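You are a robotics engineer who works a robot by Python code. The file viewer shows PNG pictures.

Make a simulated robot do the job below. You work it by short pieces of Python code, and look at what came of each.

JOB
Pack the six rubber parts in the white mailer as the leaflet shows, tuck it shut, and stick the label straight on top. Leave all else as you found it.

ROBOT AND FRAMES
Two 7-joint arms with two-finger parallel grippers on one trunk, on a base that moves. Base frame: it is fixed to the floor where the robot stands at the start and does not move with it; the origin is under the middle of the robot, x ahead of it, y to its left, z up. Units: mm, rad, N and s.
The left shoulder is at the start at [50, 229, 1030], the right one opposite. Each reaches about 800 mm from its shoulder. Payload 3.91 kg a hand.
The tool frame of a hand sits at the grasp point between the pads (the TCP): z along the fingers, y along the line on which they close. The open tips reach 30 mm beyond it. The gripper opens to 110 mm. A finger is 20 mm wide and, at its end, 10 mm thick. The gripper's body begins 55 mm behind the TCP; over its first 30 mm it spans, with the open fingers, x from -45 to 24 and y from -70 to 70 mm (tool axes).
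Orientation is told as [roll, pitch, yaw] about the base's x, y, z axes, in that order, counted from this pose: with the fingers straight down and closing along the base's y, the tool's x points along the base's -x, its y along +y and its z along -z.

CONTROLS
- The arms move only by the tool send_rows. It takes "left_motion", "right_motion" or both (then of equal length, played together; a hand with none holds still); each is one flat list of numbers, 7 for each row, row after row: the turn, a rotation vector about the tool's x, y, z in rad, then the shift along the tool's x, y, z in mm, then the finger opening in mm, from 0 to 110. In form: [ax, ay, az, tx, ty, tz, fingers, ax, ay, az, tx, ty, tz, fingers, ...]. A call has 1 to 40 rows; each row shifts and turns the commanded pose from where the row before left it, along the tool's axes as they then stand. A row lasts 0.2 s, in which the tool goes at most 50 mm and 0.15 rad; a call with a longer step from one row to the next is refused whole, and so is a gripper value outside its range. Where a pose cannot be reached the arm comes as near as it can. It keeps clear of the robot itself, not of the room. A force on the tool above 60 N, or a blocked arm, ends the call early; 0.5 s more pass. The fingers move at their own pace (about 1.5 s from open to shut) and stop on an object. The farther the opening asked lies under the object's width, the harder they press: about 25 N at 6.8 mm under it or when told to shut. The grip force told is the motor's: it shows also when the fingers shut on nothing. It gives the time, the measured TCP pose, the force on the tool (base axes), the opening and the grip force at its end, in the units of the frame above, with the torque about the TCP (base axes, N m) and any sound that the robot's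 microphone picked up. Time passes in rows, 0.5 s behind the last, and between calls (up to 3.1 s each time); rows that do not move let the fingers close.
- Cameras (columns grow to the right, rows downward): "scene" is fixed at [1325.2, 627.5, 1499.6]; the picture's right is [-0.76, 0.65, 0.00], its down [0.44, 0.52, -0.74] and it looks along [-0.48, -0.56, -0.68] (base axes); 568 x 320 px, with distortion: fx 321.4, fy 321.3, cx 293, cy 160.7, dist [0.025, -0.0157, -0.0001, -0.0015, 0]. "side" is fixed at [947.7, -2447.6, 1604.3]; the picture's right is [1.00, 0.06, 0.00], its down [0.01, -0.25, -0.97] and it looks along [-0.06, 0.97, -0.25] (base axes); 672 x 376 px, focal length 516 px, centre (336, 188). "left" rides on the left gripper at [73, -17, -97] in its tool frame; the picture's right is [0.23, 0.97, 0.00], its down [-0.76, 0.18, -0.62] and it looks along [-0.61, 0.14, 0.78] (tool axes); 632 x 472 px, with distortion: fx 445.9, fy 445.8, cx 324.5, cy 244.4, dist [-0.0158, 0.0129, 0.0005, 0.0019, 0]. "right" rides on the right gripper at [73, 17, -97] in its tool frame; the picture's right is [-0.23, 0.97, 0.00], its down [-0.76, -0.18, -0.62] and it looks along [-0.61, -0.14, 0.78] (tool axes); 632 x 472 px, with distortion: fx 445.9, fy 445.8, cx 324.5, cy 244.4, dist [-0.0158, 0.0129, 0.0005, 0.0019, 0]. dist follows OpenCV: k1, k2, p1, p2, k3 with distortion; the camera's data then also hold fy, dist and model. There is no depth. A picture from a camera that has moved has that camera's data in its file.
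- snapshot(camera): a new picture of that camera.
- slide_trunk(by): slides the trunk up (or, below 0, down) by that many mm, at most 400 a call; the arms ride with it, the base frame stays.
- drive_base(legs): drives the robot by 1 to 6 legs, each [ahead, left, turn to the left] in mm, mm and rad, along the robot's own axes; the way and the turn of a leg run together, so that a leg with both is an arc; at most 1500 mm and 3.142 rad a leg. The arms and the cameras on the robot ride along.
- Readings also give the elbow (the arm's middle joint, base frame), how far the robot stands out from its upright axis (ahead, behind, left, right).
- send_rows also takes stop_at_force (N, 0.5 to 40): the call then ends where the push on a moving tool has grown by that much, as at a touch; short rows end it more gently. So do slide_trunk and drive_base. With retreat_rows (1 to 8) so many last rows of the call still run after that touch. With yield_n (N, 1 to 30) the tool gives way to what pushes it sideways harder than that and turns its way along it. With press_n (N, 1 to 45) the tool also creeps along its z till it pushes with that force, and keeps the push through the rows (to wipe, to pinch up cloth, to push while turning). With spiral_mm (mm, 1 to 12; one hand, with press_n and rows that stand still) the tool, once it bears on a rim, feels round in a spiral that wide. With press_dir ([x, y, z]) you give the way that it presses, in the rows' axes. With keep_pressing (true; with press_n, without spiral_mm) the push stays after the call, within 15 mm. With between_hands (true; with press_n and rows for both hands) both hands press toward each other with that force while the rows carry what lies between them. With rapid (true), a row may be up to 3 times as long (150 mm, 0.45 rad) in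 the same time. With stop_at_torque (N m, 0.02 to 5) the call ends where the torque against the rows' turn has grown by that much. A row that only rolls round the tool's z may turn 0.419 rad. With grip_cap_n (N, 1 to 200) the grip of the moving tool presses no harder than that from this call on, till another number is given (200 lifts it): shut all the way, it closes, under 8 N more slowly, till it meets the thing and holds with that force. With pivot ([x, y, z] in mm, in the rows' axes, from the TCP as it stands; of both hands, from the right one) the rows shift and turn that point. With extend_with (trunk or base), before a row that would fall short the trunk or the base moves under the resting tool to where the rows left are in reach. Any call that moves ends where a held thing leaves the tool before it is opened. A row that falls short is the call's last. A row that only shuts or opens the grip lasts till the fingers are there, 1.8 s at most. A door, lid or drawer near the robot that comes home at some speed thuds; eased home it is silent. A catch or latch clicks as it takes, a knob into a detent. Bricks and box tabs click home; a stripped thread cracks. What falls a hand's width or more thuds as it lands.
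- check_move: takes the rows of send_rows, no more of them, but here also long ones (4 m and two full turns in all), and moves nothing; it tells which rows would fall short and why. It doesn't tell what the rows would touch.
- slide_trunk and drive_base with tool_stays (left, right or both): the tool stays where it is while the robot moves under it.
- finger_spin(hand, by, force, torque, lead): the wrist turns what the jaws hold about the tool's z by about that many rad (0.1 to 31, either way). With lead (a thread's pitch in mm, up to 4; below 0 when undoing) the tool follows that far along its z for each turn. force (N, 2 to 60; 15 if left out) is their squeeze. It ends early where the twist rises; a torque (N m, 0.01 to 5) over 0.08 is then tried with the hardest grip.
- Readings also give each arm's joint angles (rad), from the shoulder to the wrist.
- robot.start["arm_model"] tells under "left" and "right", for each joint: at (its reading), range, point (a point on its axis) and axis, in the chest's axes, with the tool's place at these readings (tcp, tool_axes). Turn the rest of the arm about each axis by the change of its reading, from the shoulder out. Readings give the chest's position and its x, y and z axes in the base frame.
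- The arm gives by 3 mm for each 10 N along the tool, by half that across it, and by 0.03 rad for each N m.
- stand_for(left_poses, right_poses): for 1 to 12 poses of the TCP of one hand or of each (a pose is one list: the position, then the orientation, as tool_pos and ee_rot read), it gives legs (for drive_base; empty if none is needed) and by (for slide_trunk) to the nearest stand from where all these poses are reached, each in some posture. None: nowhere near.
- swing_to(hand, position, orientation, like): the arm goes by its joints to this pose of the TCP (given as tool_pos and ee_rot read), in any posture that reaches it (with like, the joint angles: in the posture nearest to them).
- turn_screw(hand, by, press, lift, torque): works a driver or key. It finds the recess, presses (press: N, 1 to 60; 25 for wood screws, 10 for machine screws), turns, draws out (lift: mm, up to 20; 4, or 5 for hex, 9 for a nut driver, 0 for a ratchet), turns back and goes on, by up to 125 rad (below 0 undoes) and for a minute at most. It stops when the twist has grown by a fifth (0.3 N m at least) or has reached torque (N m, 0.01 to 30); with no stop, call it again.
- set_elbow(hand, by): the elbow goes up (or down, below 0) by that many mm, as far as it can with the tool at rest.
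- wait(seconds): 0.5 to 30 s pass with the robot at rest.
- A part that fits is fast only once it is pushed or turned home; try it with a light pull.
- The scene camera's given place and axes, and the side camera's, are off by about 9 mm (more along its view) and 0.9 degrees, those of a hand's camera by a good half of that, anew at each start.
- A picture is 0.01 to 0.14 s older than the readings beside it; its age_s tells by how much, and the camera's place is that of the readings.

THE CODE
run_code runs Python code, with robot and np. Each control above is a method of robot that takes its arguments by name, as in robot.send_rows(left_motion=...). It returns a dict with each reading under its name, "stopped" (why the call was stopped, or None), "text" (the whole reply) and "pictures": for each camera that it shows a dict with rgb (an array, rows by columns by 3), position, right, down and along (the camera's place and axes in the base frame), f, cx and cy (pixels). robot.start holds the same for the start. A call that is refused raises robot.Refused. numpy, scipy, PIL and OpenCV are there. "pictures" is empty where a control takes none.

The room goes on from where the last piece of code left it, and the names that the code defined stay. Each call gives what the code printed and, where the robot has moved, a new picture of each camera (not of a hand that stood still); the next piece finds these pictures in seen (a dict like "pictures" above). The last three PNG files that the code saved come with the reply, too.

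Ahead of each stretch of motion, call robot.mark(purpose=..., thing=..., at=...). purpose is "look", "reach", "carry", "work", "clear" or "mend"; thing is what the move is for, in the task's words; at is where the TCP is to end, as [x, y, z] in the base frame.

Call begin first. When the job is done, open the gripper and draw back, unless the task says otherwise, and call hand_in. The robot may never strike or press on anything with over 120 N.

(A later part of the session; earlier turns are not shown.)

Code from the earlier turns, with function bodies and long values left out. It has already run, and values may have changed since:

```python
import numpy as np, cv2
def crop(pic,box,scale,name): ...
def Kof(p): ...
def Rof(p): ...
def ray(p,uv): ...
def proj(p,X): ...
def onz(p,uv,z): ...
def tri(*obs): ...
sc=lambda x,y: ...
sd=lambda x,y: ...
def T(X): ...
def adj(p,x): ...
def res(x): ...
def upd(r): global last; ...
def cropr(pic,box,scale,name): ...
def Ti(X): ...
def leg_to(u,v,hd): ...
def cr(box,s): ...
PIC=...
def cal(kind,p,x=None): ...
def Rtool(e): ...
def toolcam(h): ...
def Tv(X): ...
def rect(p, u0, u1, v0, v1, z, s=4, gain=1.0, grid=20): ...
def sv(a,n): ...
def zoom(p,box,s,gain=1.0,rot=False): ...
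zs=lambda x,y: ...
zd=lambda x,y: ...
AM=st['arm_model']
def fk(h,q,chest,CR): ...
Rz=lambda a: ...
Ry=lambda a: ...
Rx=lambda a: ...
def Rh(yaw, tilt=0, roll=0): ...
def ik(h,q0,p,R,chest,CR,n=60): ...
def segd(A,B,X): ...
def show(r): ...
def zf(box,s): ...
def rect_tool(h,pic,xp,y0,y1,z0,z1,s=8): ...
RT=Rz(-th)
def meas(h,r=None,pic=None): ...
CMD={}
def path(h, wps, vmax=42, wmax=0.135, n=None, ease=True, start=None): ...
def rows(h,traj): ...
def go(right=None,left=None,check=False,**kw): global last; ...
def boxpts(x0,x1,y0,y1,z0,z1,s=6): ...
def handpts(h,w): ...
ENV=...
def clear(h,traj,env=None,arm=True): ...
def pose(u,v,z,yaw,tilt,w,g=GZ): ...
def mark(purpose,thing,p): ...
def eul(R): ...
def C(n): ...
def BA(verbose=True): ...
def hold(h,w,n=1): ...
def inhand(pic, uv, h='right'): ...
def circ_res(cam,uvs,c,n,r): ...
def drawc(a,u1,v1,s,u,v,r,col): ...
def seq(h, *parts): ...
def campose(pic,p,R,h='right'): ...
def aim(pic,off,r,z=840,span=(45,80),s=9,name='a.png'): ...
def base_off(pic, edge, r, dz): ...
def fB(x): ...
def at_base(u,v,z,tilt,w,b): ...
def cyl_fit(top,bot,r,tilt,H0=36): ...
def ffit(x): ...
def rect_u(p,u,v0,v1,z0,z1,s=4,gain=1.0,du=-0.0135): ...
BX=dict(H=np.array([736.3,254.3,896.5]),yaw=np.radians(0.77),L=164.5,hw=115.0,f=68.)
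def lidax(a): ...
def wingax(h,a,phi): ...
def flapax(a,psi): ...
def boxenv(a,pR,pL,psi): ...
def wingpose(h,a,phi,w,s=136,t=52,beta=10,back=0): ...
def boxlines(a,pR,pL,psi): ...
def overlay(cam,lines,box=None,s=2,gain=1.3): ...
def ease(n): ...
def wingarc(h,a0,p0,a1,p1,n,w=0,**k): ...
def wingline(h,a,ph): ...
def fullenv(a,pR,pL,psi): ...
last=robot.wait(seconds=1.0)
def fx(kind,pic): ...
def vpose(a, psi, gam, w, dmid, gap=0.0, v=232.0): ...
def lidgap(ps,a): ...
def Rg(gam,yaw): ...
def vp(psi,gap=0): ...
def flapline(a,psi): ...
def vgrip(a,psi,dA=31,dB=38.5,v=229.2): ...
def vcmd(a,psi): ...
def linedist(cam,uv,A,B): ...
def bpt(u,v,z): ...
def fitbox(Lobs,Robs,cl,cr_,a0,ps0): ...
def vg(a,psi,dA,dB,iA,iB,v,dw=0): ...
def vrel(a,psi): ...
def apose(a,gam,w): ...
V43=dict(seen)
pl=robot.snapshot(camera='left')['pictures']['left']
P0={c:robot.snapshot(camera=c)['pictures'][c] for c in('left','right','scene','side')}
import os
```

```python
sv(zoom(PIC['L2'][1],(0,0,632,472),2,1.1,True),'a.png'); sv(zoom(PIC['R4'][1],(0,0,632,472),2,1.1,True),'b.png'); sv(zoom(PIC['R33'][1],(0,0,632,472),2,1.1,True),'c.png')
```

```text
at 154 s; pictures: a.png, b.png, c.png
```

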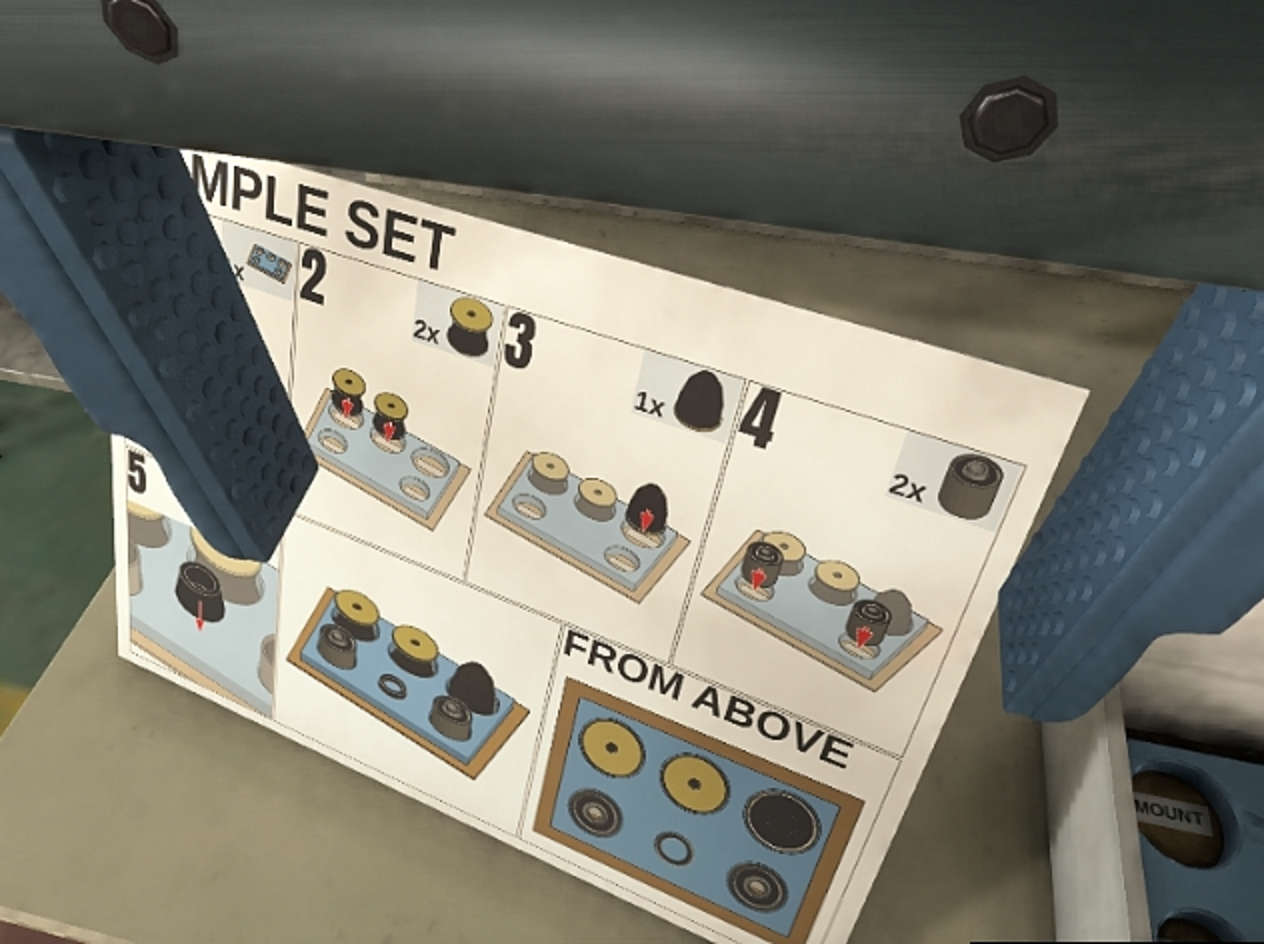

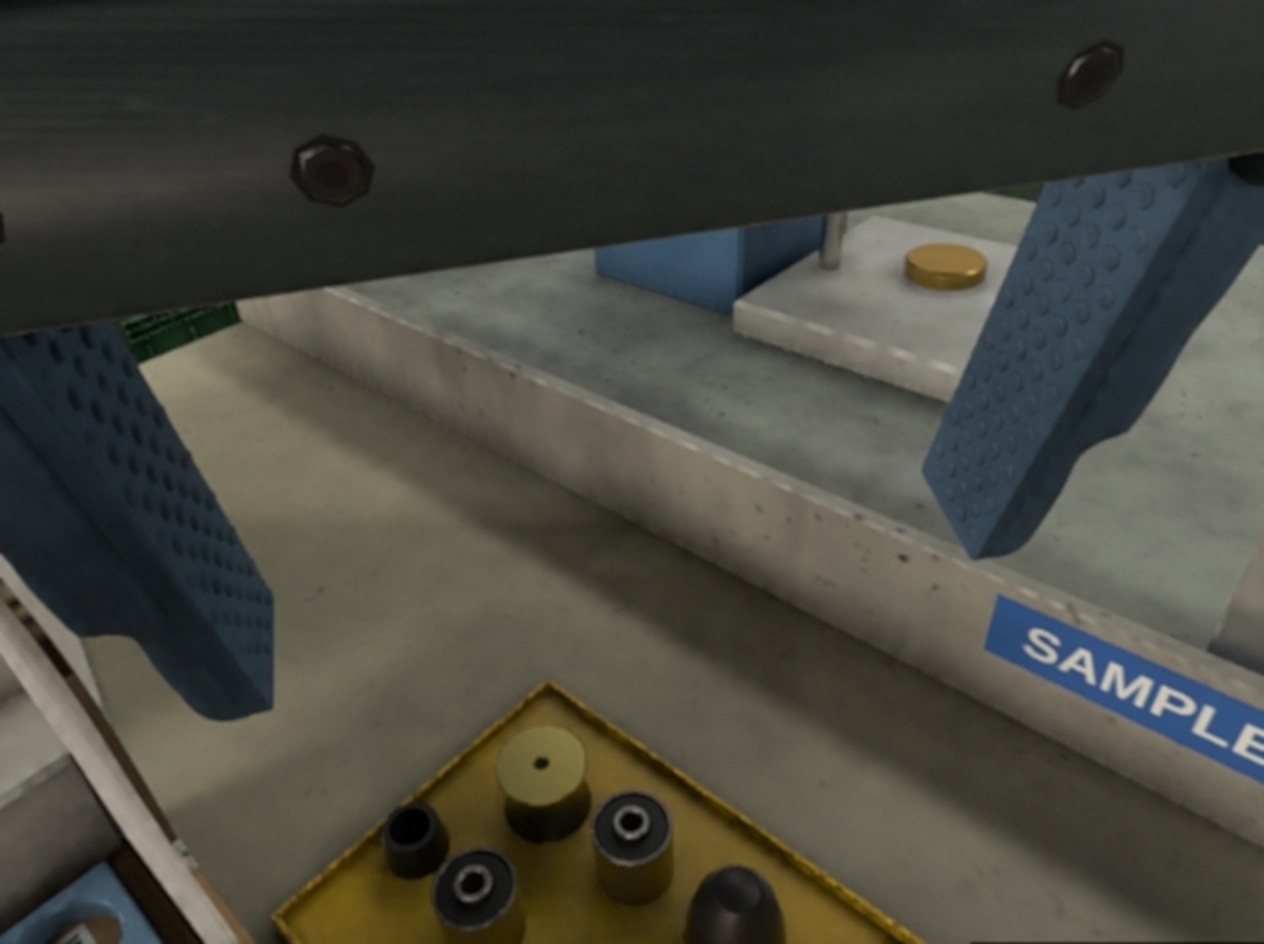

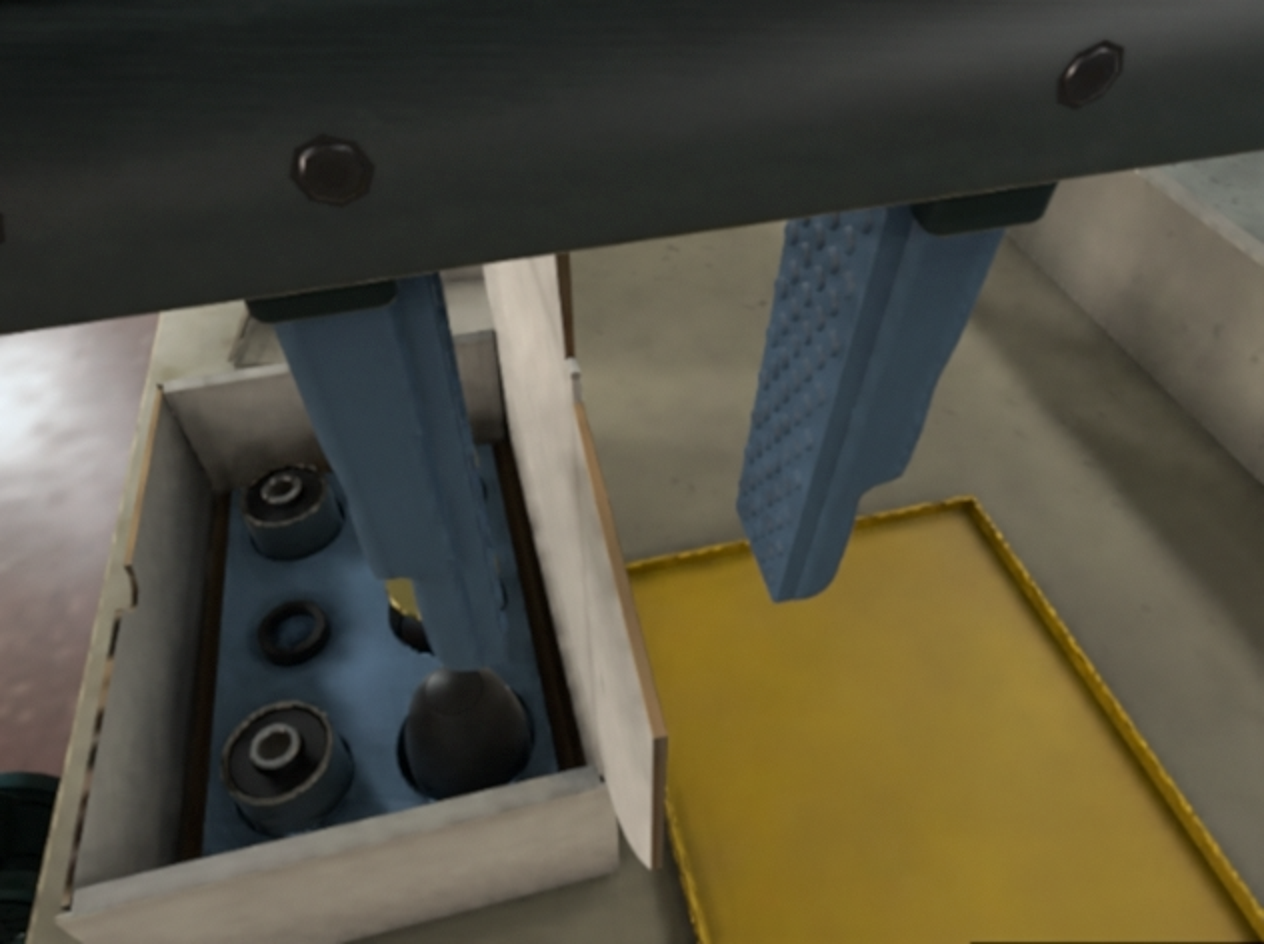

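```python
Lc=Ti([840,-148,895])
for k,(kind,p) in PIC.items():
    c=C(k); uv=proj(c,Lc)[0]; d=(Lc-c['position'])@np.array(c['along'])
    if d>0 and -60<uv[0]<c['rgb'].shape[1]+60 and -60<uv[1]<c['rgb'].shape[0]+60: print(k,uv.round(),round(d))
print(sorted(os.listdir('pics'))[:10], len(os.listdir('pics')))
```

```text
R1 [164. 319.] 620
R2 [ 97. 321.] 626
R0 [102. 491.] 444
S [227.  72.] 1307
D [314. 230.] 2128
R3 [111. 157.] 465
L33 [301. 433.] 661
['000_left.json', '000_left.png', '000_right.json', '000_right.png', '000_scene.json', '000_scene.png', '000_side.json', '000_side.png', '001_left.json', '001_left.png'] 550
at 154 s; pictures: none, as the robot has not moved
```

```python
a=zoom(PIC['R3'][1],(20,80,220,240),5,1.2,True); b=zoom(PIC['R1'][1],(90,260,240,380),6,1.2,True); c=zoom(PIC['L33'][1],(240,390,370,472),7,1.2,True)
sv(a,'a.png'); sv(b,'b.png'); sv(c,'c.png')
```

```text
at 154 s; pictures: a.png, b.png, c.png
```

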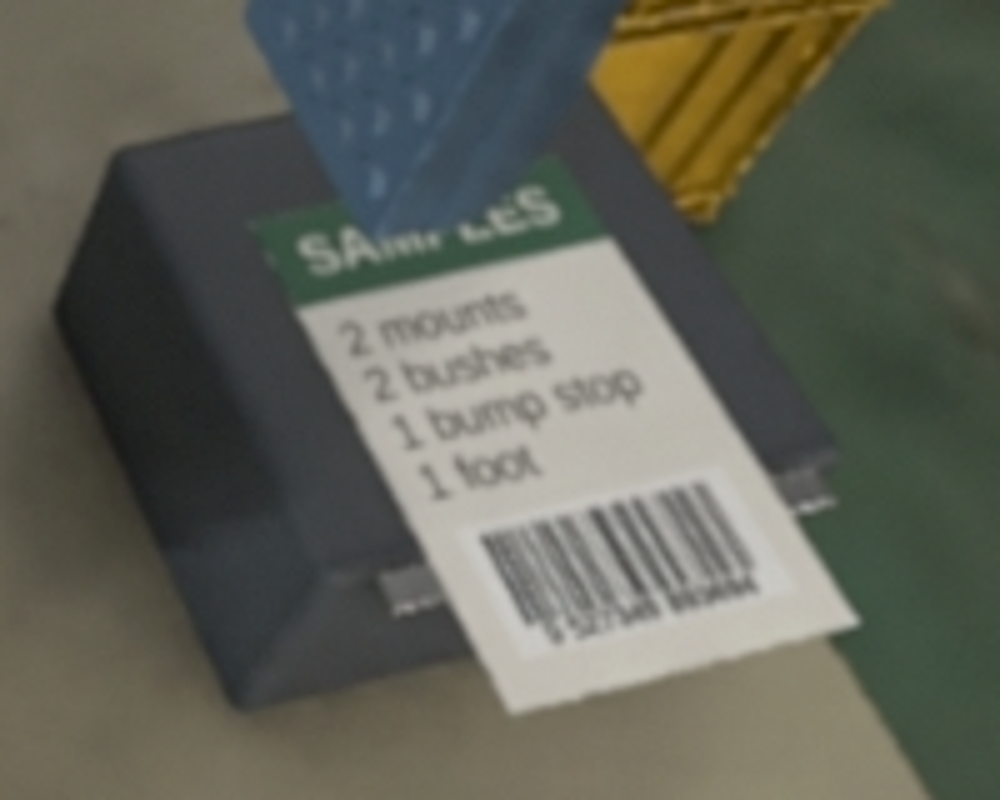

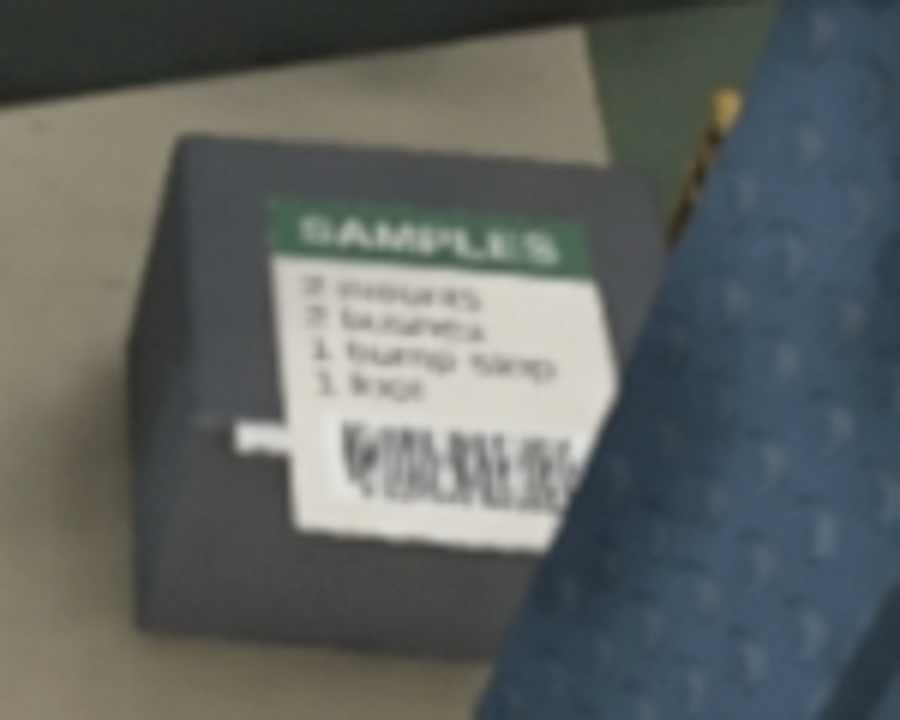

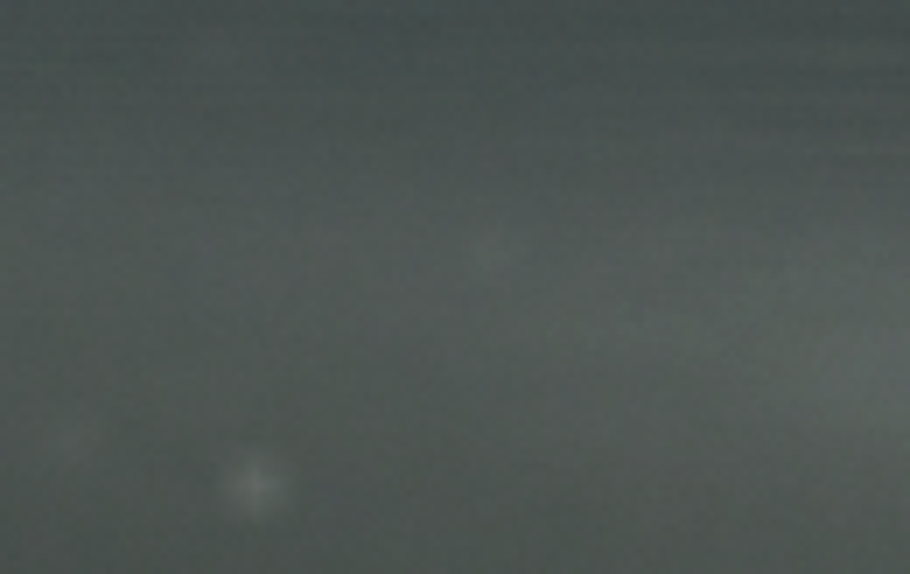

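```python
ch=T(last['chest position']); CR=RT@np.array(last['chest axes']).T
t,Rt,Pj=fk('right',np.array(last['right_joint angles']),ch,CR)
print(np.round(Pj), t, np.linalg.norm(Pj[3]-Pj[1]), np.linalg.norm(Pj[5]-Pj[3]), np.linalg.norm(t-Pj[5]))
print(last['text'])
def Rlev(yaw,down,up=False):
    R=Rz(np.radians(yaw))@Ry(-np.radians(90-down))@Rh(-90 if up else 90,0); return R
print(Rlev(0,0).round(2))
def sols(h,p,R,ch,CR,n=40,seed=0):
    rg=np.array(AM[h]['range']); rs=np.random.RandomState(seed); out=[]
    for i in range(n):
        q,e,Pj=ik(h,rs.uniform(rg[:,0],rg[:,1]),p,R,ch,CR)
        if e<1e-3: out.append((np.minimum(q-rg[:,0],rg[:,1]-q).min(),q,Pj))
    return sorted(out,key=lambda x:-x[0])
for du,dv in((0,0),(-120,0),(-120,-120),(-150,-200)):
    c2=ch+[du,dv,0]; print('stand',du,dv)
    for nm,p,R in(('grasp',np.array([773,-148,895.]),Rlev(0.7,0)),('place',np.array([597,255,914.]),Rlev(2,8))):
        S=sols('right',p,R,c2,CR)
        for s in S[:2]: print('  ',nm,round(s[0],2),np.round(s[1],2).tolist(),'elbow',np.round(s[2][3]),'wrist',np.round(s[2][5]),round(np.linalg.norm(s[2][5]-s[2][1])))
        if not S: print('  ',nm,'none')
```

```text
[[ 267.   65. 1264.]
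 [ 267.    1. 1264.]
 [ 359.  -13. 1267.]
 [ 576.  -30. 1262.]
 [ 583.   54. 1211.]
 [ 555.  228. 1109.]
 [ 560.  229. 1054.]] [572.6 229.6 919.8] 310.6388737118081 300.69667689853276 190.00024583594222
time_s: 153.9
left_tool_pos: [696.7, 208.4, 1015.2]
left_ee_rot: [0.003, -0.384, -1.452]
left_contact_force: [0.1, -0.6, 0.5]
left_wrist_torque: [-0.03, -0.02, 0.02]
left_gripper_width: 4.8
left_gripper_force: 0.1
left_joint angles: [1.784, 1.229, -2.094, 2.278, 1.428, -0.897, -0.045]
left_elbow: [623.2, 562.1, 1283.0]
right_tool_pos: [617.0, 6.2, 920.8]
right_ee_rot: [-0.092, -0.005, 1.237]
right_contact_force: [0.4, 0.4, 5.1]
right_wrist_torque: [-0.03, -0.17, -0.02]
right_gripper_width: 61.5
right_gripper_force: 0.1
right_joint angles: [1.595, 0.166, -2.115, 1.854, 1.325, -1.056, 0.175]
right_elbow: [527.6, -233.9, 1261.8]
right joints allow a turn about the tool's z of: [3.665, -3.142]
trunk travel left (down, up): [-483.0, 20.0]
robot x, y, heading: [283.7, 138.0, -0.364]
stands out: [412.0, 295.0, 582.0, 326.0]
chest position: [283.3, 136.3, 1264.4]
chest axes: [[0.936, -0.3519, 0.0003], [0.3519, 0.936, 0.0], [-0.0003, 0.0001, 1.0]]
[[-0. -0.  1.]
 [-1.  0.  0.]
 [-0. -1. -0.]]
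stand 0 0
   grasp 1.03 [0.16, 0.75, -0.59, 1.3, -1.83, -0.5, 1.11] elbow [ 322. -202. 1036.] wrist [ 583. -150.  895.] 509
   grasp 1.02 [0.11, 0.69, -0.47, 1.31, 1.18, 0.43, -1.98] elbow [ 314. -190. 1024.] wrist [ 583. -150.  895.] 509
   place 0.44 [-0.15, 0.03, -0.93, 1.71, -1.48, -0.91, -0.13] elbow [232.   6. 956.] wrist [409. 248. 940.] 432
   place 0.4 [-0.2, -0.0, -0.87, 1.71, -1.53, -0.85, -0.13] elbow [218.  17. 958.] wrist [409. 248. 940.] 432
stand -120 0
   grasp 0.61 [0.64, 0.51, -0.8, 0.65, 0.9, 0.5, -1.55] elbow [ 325. -135. 1049.] wrist [ 583. -150.  895.] 591
   grasp 0.61 [0.56, 0.4, -0.36, 0.65, 0.27, 0.42, -1.3] elbow [ 317. -110. 1029.] wrist [ 583. -150.  895.] 591
   place 0.58 [0.7, 0.18, -1.6, 1.44, -0.76, -1.34, 0.22] elbow [ 347.  -32. 1029.] wrist [409. 248. 940.] 484
   place 0.58 [0.74, 0.18, -1.65, 1.44, -0.72, -1.36, 0.25] elbow [ 355.  -32. 1036.] wrist [409. 248. 940.] 484
stand -120 -120
   grasp 0.82 [0.89, 0.48, -1.63, 0.85, -1.13, -0.8, 1.04] elbow [ 369. -242. 1085.] wrist [ 583. -150.  895.] 572
   grasp 0.82 [0.92, 0.48, -1.7, 0.85, -1.09, -0.82, 1.06] elbow [ 373. -242. 1090.] wrist [ 583. -150.  895.] 572
   place 0.17 [0.7, -0.23, -1.6, 0.99, -0.76, -1.3, 0.25] elbow [ 338.  -27. 1037.] wrist [409. 248. 940.] 555
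   place 0.17 [0.71, -0.23, -1.6, 0.99, -0.75, -1.31, 0.26] elbow [ 339.  -27. 1038.] wrist [409. 248. 940.] 555
stand -150 -200
   grasp 0.54 [0.94, 0.21, -1.7, 0.57, -1.05, -0.78, 1.05] elbow [ 364. -240. 1080.] wrist [ 583. -150.  895.] 596
   grasp 0.54 [0.99, 0.19, -1.9, 0.57, -0.89, -0.83, 1.09] elbow [ 371. -237. 1090.] wrist [ 583. -150.  895.] 596
   place none
at 154 s; pictures: none, as the robot has not moved
```

```python
p0,R0_,w0=CMD['right']; print(p0,R0_.round(3),w0)
A=[(p0+[0,0,40],R0_,62)]
B=path('right',[(np.array([600,130,1000.]),Rlev(0,75),50),(np.array([660,-60,980.]),Rlev(0,35),35),(np.array([715,-148,900.]),Rlev(0.7,0),24)],start=A[-1],n=14)
Cc=[(np.array([773,-148,895.]),Rlev(0.7,0),24)]
D=path('right',[(np.array([755,-148,915.]),Rlev(0.7,0),0),(np.array([660,-20,985.]),Rlev(1,0),0),(np.array([600,180,975.]),Rlev(2,3),0),(np.array([597,255,914.]),Rlev(2,8),0)],start=Cc[-1],n=14)
E=[(np.array([565,255,920.]),Rlev(2,8),5),(np.array([560,200,990.]),Rlev(2,20),5)]
for tj in (A+B, A+B+Cc, A+B+Cc+D, A+B+Cc+D+E):
    r=go(right=tj,check=True)
print({k:v for k,v in r.items() if k!='text'})
```

```text
[571.1 229.5 918.8] [[ 0.  -1.   0.1]
 [-1.  -0.   0. ]
 [-0.  -0.1 -1. ]] 62.0
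15 rows; every row is in reach
16 rows; every row is in reach
30 rows; every row is in reach
32 rows; every row is in reach
{'stopped': None, 'every row is in reach': '', 'pictures': {}}
at 154 s; pictures: scene, side
```

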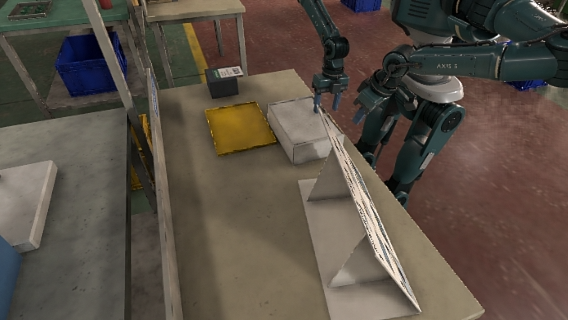

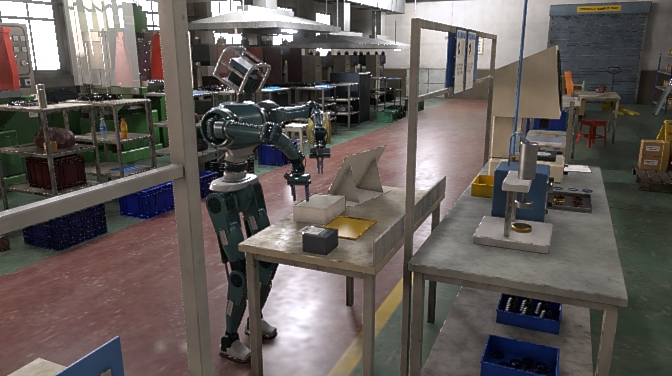

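```python
p0,R0_,w0=CMD['right']
tj=path('right',[(p0+[0,-1,14],R0_,62),(p0+[4,-18,45],Rlev(0,88),56)])
mark('clear','mailer lid',tj[-1][0])
r=go(right=tj)
P1={c:robot.snapshot(camera=c)['pictures'][c] for c in('left','right','scene','side')}
sv(zoom(P1['left'],(0,0,632,472),1.6,1.2,True),'a.png'); sv(zoom(P1['right'],(0,0,632,472),1.6,1.2,True),'b.png'); sv(np.hstack([zoom(P0['side'],(285,175,355,230),8,1.2),zoom(P1['side'],(285,175,355,230),8,1.2)]),'c.png')
```

```text
right 3 rows; error [ 0.3 -0.5  0.4] mrad [ 4.  -3.1 -0.8]
t 154.9 stopped: None
left pos [ 574.6  446.1 1015. ] z [0.179, -0.329, -0.927] y [0.882, 0.471, 0.003] F [-0.2 -0.6  0.3] w 4.8 gf 0.0 elbow [ 377.8  749.4 1283. ] q [1.782, 1.229, -2.094, 2.278, 1.428, -0.895, -0.045]
right pos [575.4 211.1 964.2] z [0.038, 0.004, -0.999] y [-0.999, 0.001, -0.038] F [ 0.7  0.5 -0.2] w 56.0 gf 0.0 elbow [ 572.5  -54.8 1291.2] q [1.684, 0.258, -2.061, 1.918, 1.475, -1.098, 0.103]
base [214.6 231.3] -0.364 chest [ 215.3  229.3 1264.8]
  > right joints allow a turn about the tool's z of: [2.967, -2.967]
at 155 s; pictures: scene, right, side, a.png, b.png, c.png
```

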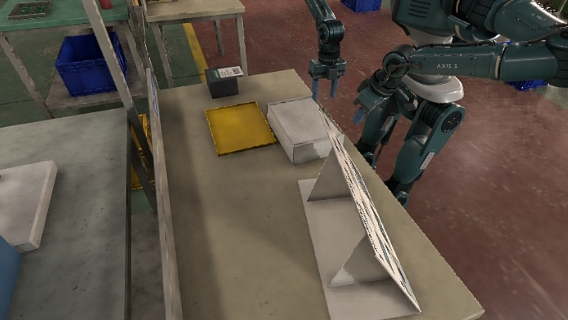

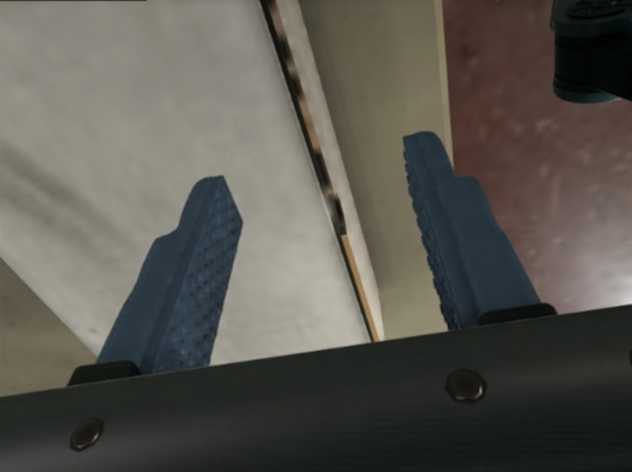

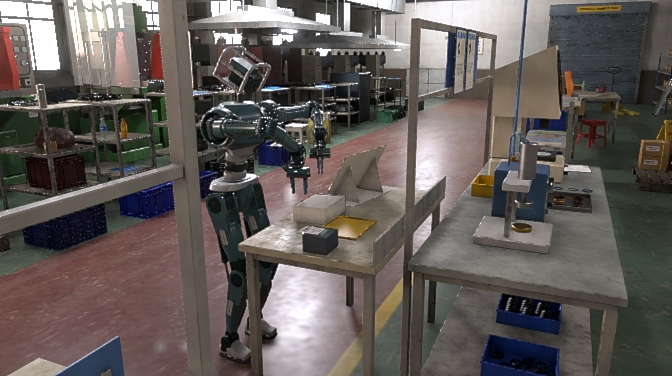

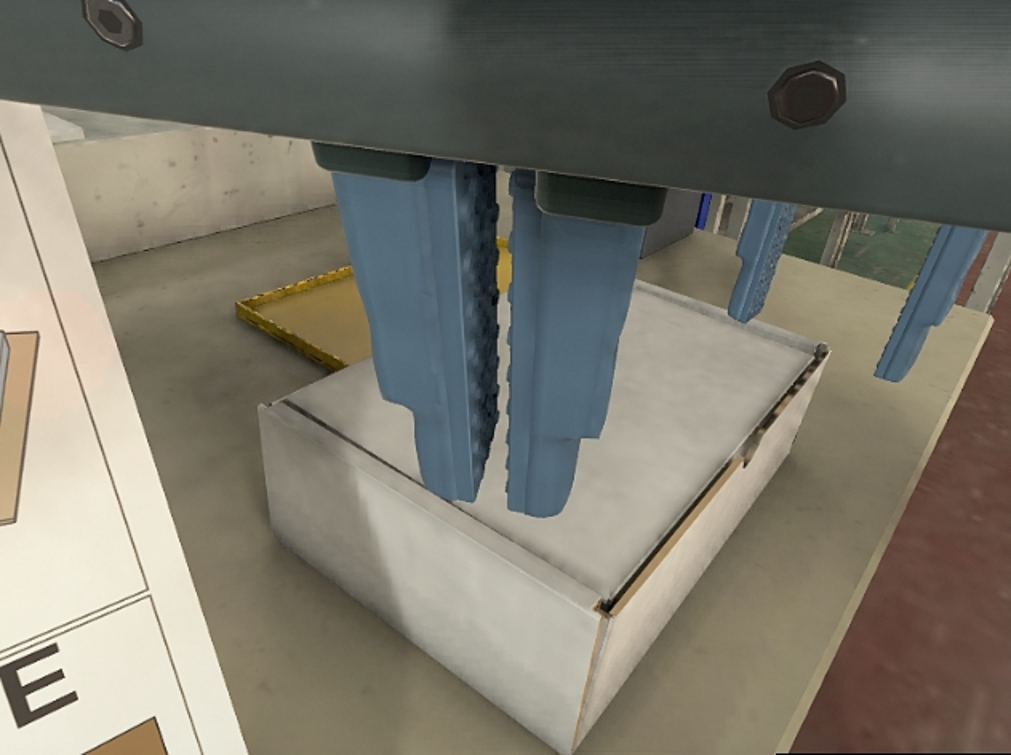

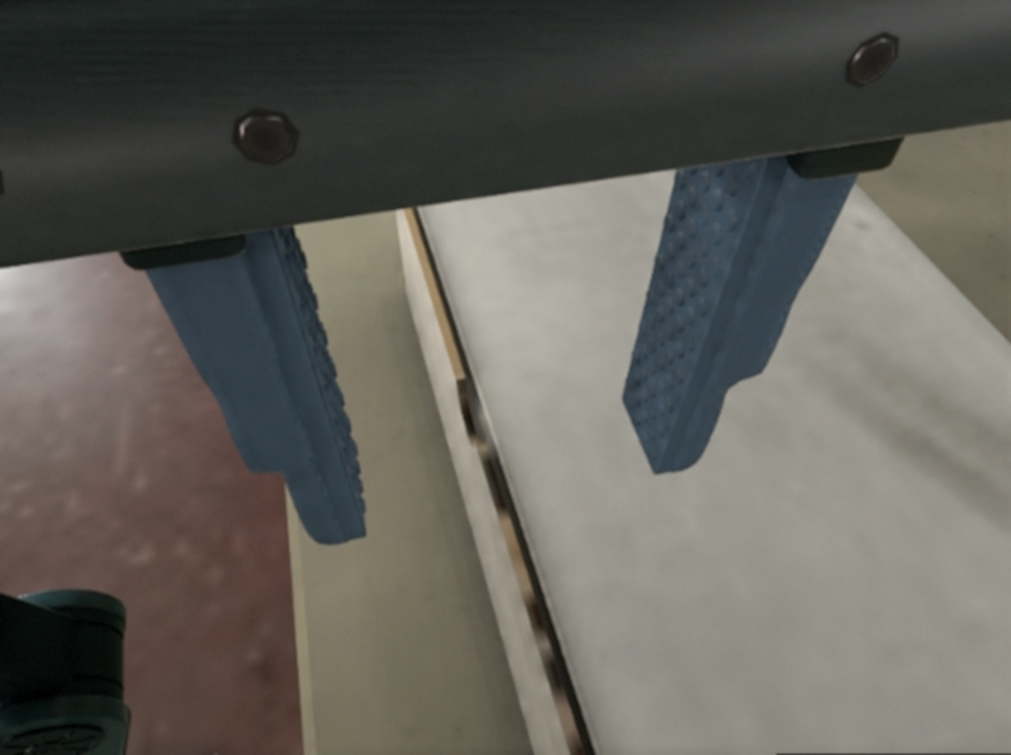

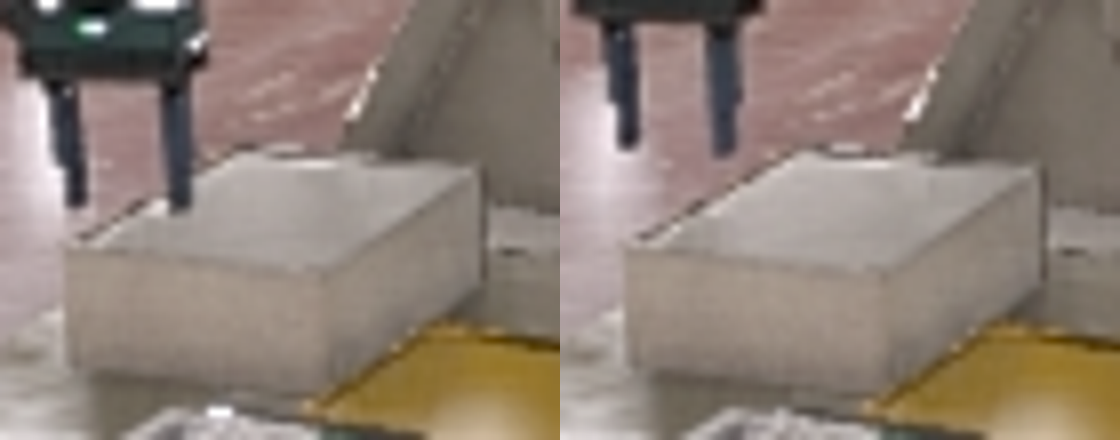

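```python
Rb=Rz(np.radians(0)) if False else Rz(BX['yaw'])
print(BX['yaw'],BX['H'])
box=np.array([bpt(*x) for x in boxpts(-169,1,-127,127,-72,1.5,5)])
tab=np.array([[u,v,824.] for u in np.arange(515,1000,6) for v in np.arange(-330,520,6)])
lab=np.array([[u,v,895.] for u in np.arange(783.5,898,3) for v in np.arange(-186.5,-109,3)])
E2={'box':box,'disp':ENV['disp'],'leaflet':ENV['leaflet'],'tab':tab}
tj=path('right',[(np.array([600,110,975.]),Rlev(0,65),46),(np.array([655,-60,950.]),Rlev(0.4,25),32),(np.array([695,-140,903.]),Rlev(0.7,3),23),(np.array([722,-148,897.]),Rlev(0.7,0),22)])
clear('right',tj,dict(E2,lab=lab)); r=go(right=tj,check=True)
for p,R,w in tj: print(p,np.degrees(np.arcsin(-R[2,2])).round(1),round(w))
```

```text
0.03490658503988659 [748.  258.6 896.5]
clearances<40: {('fing', 'box'): (36.2, 3), ('body', 'tab'): (17.0, 13), ('cam', 'tab'): (34.0, 13), ('fing', 'disp'): (31.0, 13), ('fing', 'lab'): (32.7, 13), ('fore', 'tab'): (37.0, 13)} ikerr 0.0001 q [1.2, 0.89, -2.46, 1.48, -0.95, -1.34, 1.24] elbow [ 454.2 -231.2 1176. ]
14 rows; every row is in reach
[576.9 203.3 965.4] 86.2 55
[582.5 178.6 969.6] 80.6 53
[590.7 145.2 973.5] 73.1 49
[599.4 112.2 975. ] 65.5 46
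[608.6  79.2 974. ] 57.9 43
[618.3  46.2 970.9] 50.4 41
[628.5  13.4 966.1] 42.8 38
[639.3 -18.6 959.9] 35.3 36
[650.7 -49.3 952.7] 27.7 33
[661.8 -78.7 942.8] 20.2 30
[ 672.  -107.3  926.2] 12.6 27
[ 687.6 -133.7  907.6] 5.0 24
[ 712.3 -146.   898.6] 0.8 22
[ 722. -148.  897.] 0.0 22
at 155 s; pictures: scene, side
```

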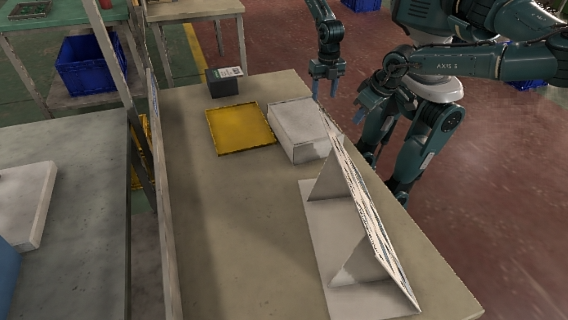

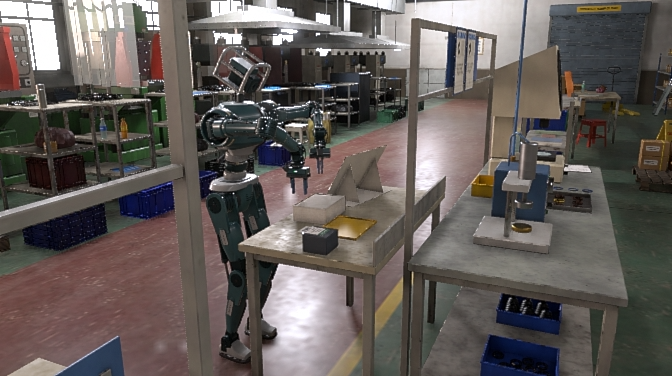

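```python
tj=path('right',[(np.array([600,110,975.]),Rlev(0,65),46),(np.array([655,-60,952.]),Rlev(0.4,26),33),(np.array([695,-138,912.]),Rlev(0.7,6),25),(np.array([722,-148,902.]),Rlev(0.7,2),24)])
mark('reach','label',[773,-148,895])
r=go(right=tj)
P2={c:robot.snapshot(camera=c)['pictures'][c] for c in('right','scene','side')}
sv(np.rot90(zoom(P2['right'],(0,0,632,472),2,1.3),1).copy(),'a.png'); sv(zoom(P2['side'],(240,190,380,280),7,1.2),'b.png'); sv(zoom(P2['scene'],(190,40,340,130),7,1.2),'c.png')
```

```text
right 14 rows; error [ 0.7 -1.6 -1.4] mrad [ 3.1 -5.1 -0. ]
t 158.2 stopped: None
left pos [ 574.4  446.2 1014.9] z [0.179, -0.329, -0.927] y [0.882, 0.471, 0.003] F [-0.   0.3 -0.1] w 4.8 gf 0.1 elbow [ 377.8  749.4 1283. ] q [1.791, 1.229, -2.098, 2.279, 1.433, -0.897, -0.045]
right pos [ 722.7 -149.6  900.6] z [0.999, 0.012, -0.03] y [-0.03, 0.003, -1.0] F [ 0.4 -0.3 -0.1] w 23.9 gf 0.1 elbow [ 414.2 -251.9 1163.7] q [1.009, 1.028, -2.105, 1.515, -1.091, -1.155, 1.127]
base [214.6 231.3] -0.364 chest [ 215.5  230.  1264. ]
  > right joints allow a turn about the tool's z of: [1.92, -4.189]
at 158 s; pictures: scene, right, side, a.png, b.png, c.png
```

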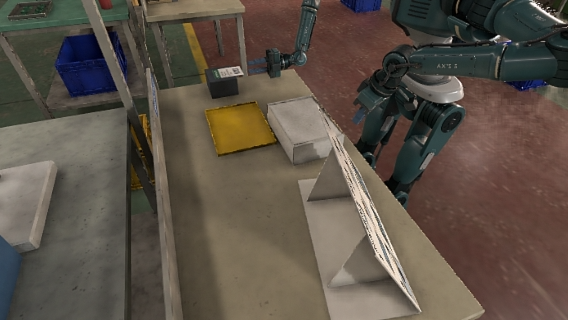

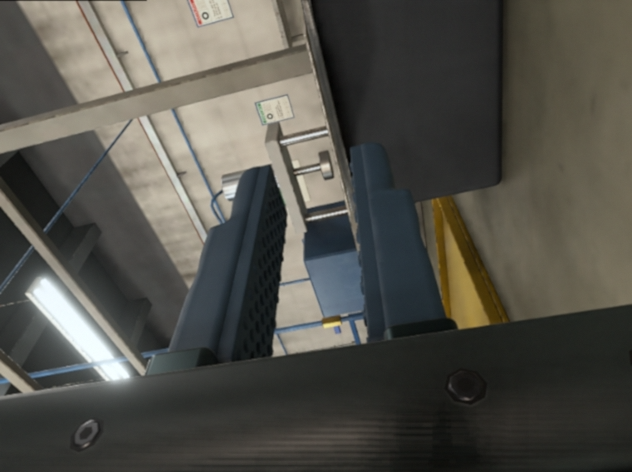

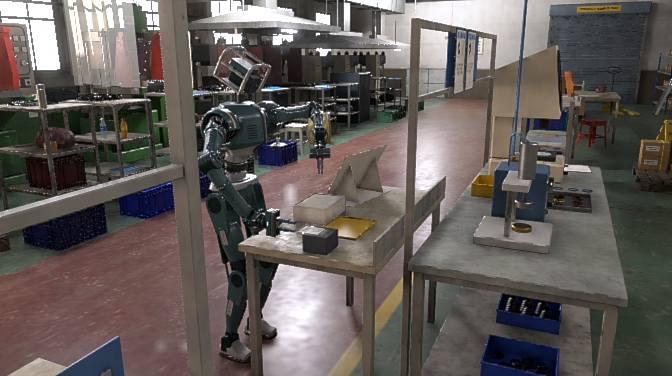

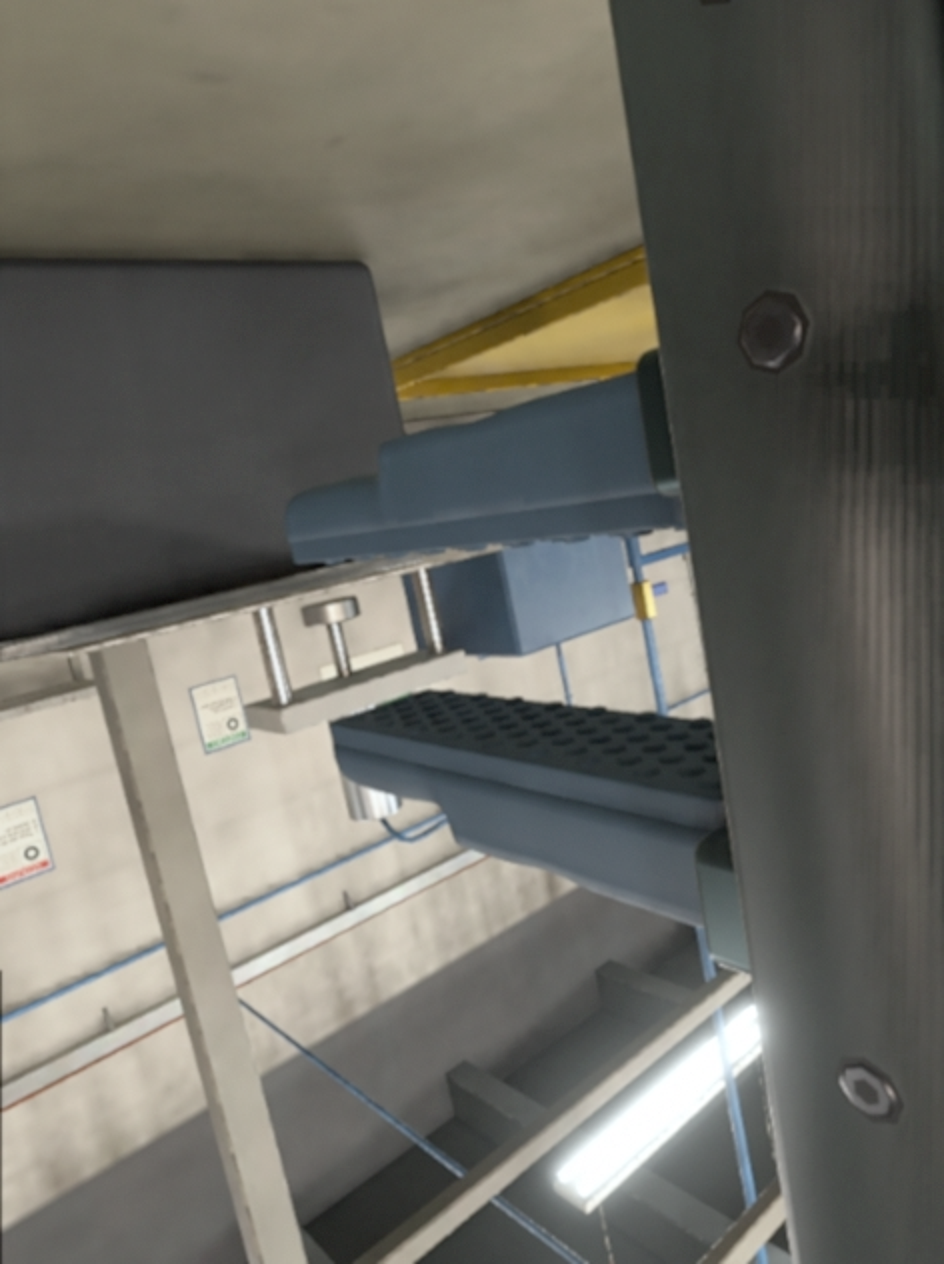

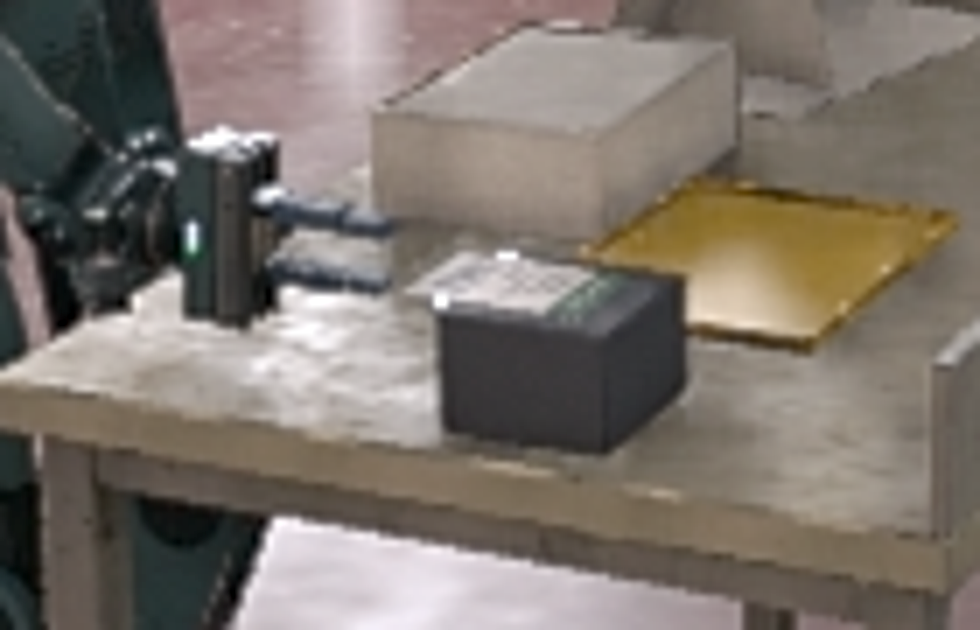

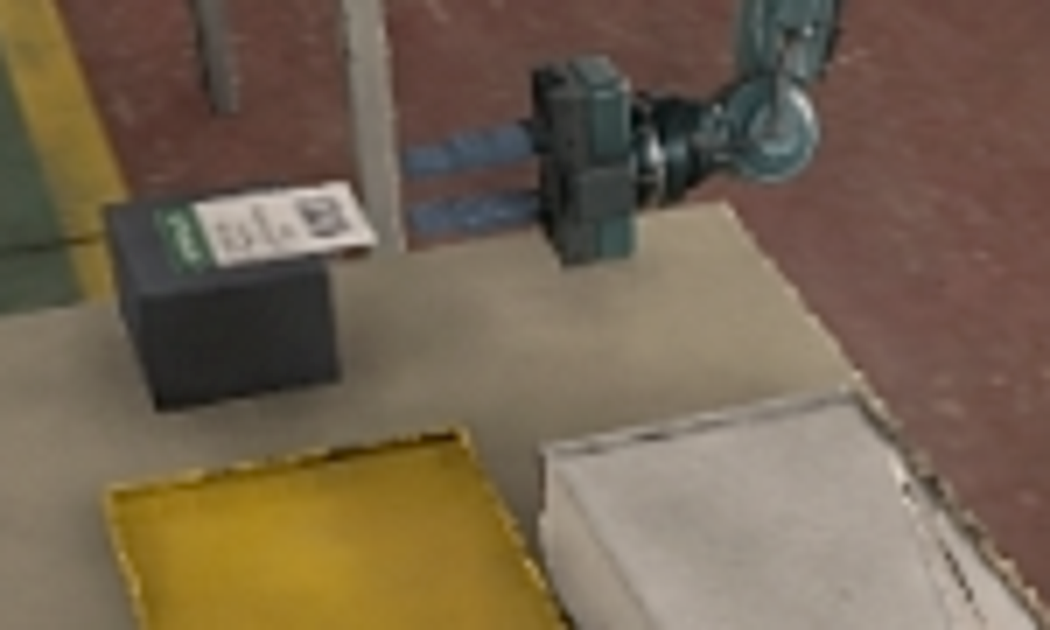

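```python
cR=cal('right',P2['right']); print(T(cR['position']))
def lablines(z,u0=783.5,u1=898): return [[np.array(x,float) for x in([u0,-109.5,z],[u0,-186.5,z],[u1,-186.5,z],[u1,-109.5,z],[u0,-109.5,z])]]
bx=(270,0,400,260)
a=zoom(P2['right'],bx,5,1.5); b=overlay(cR,lablines(895)+[[np.array([808,-98,893.]),np.array([808,-198,893.])]],bx,5,1.5)
sv(np.vstack([np.rot90(a,-1),np.rot90(b,-1)]).copy(),'a.png')
c=overlay(cR,lablines(895)+[[np.array(x,float) for x in([817,-88,893],[817,-88,824],[817,-205,824],[817,-205,893],[817,-88,893])]],None,2,1.5)
sv(np.rot90(c,-1).copy(),'b.png')
```

```text
[ 628.6 -221.2  883. ]
at 158 s; pictures: a.png, b.png
```

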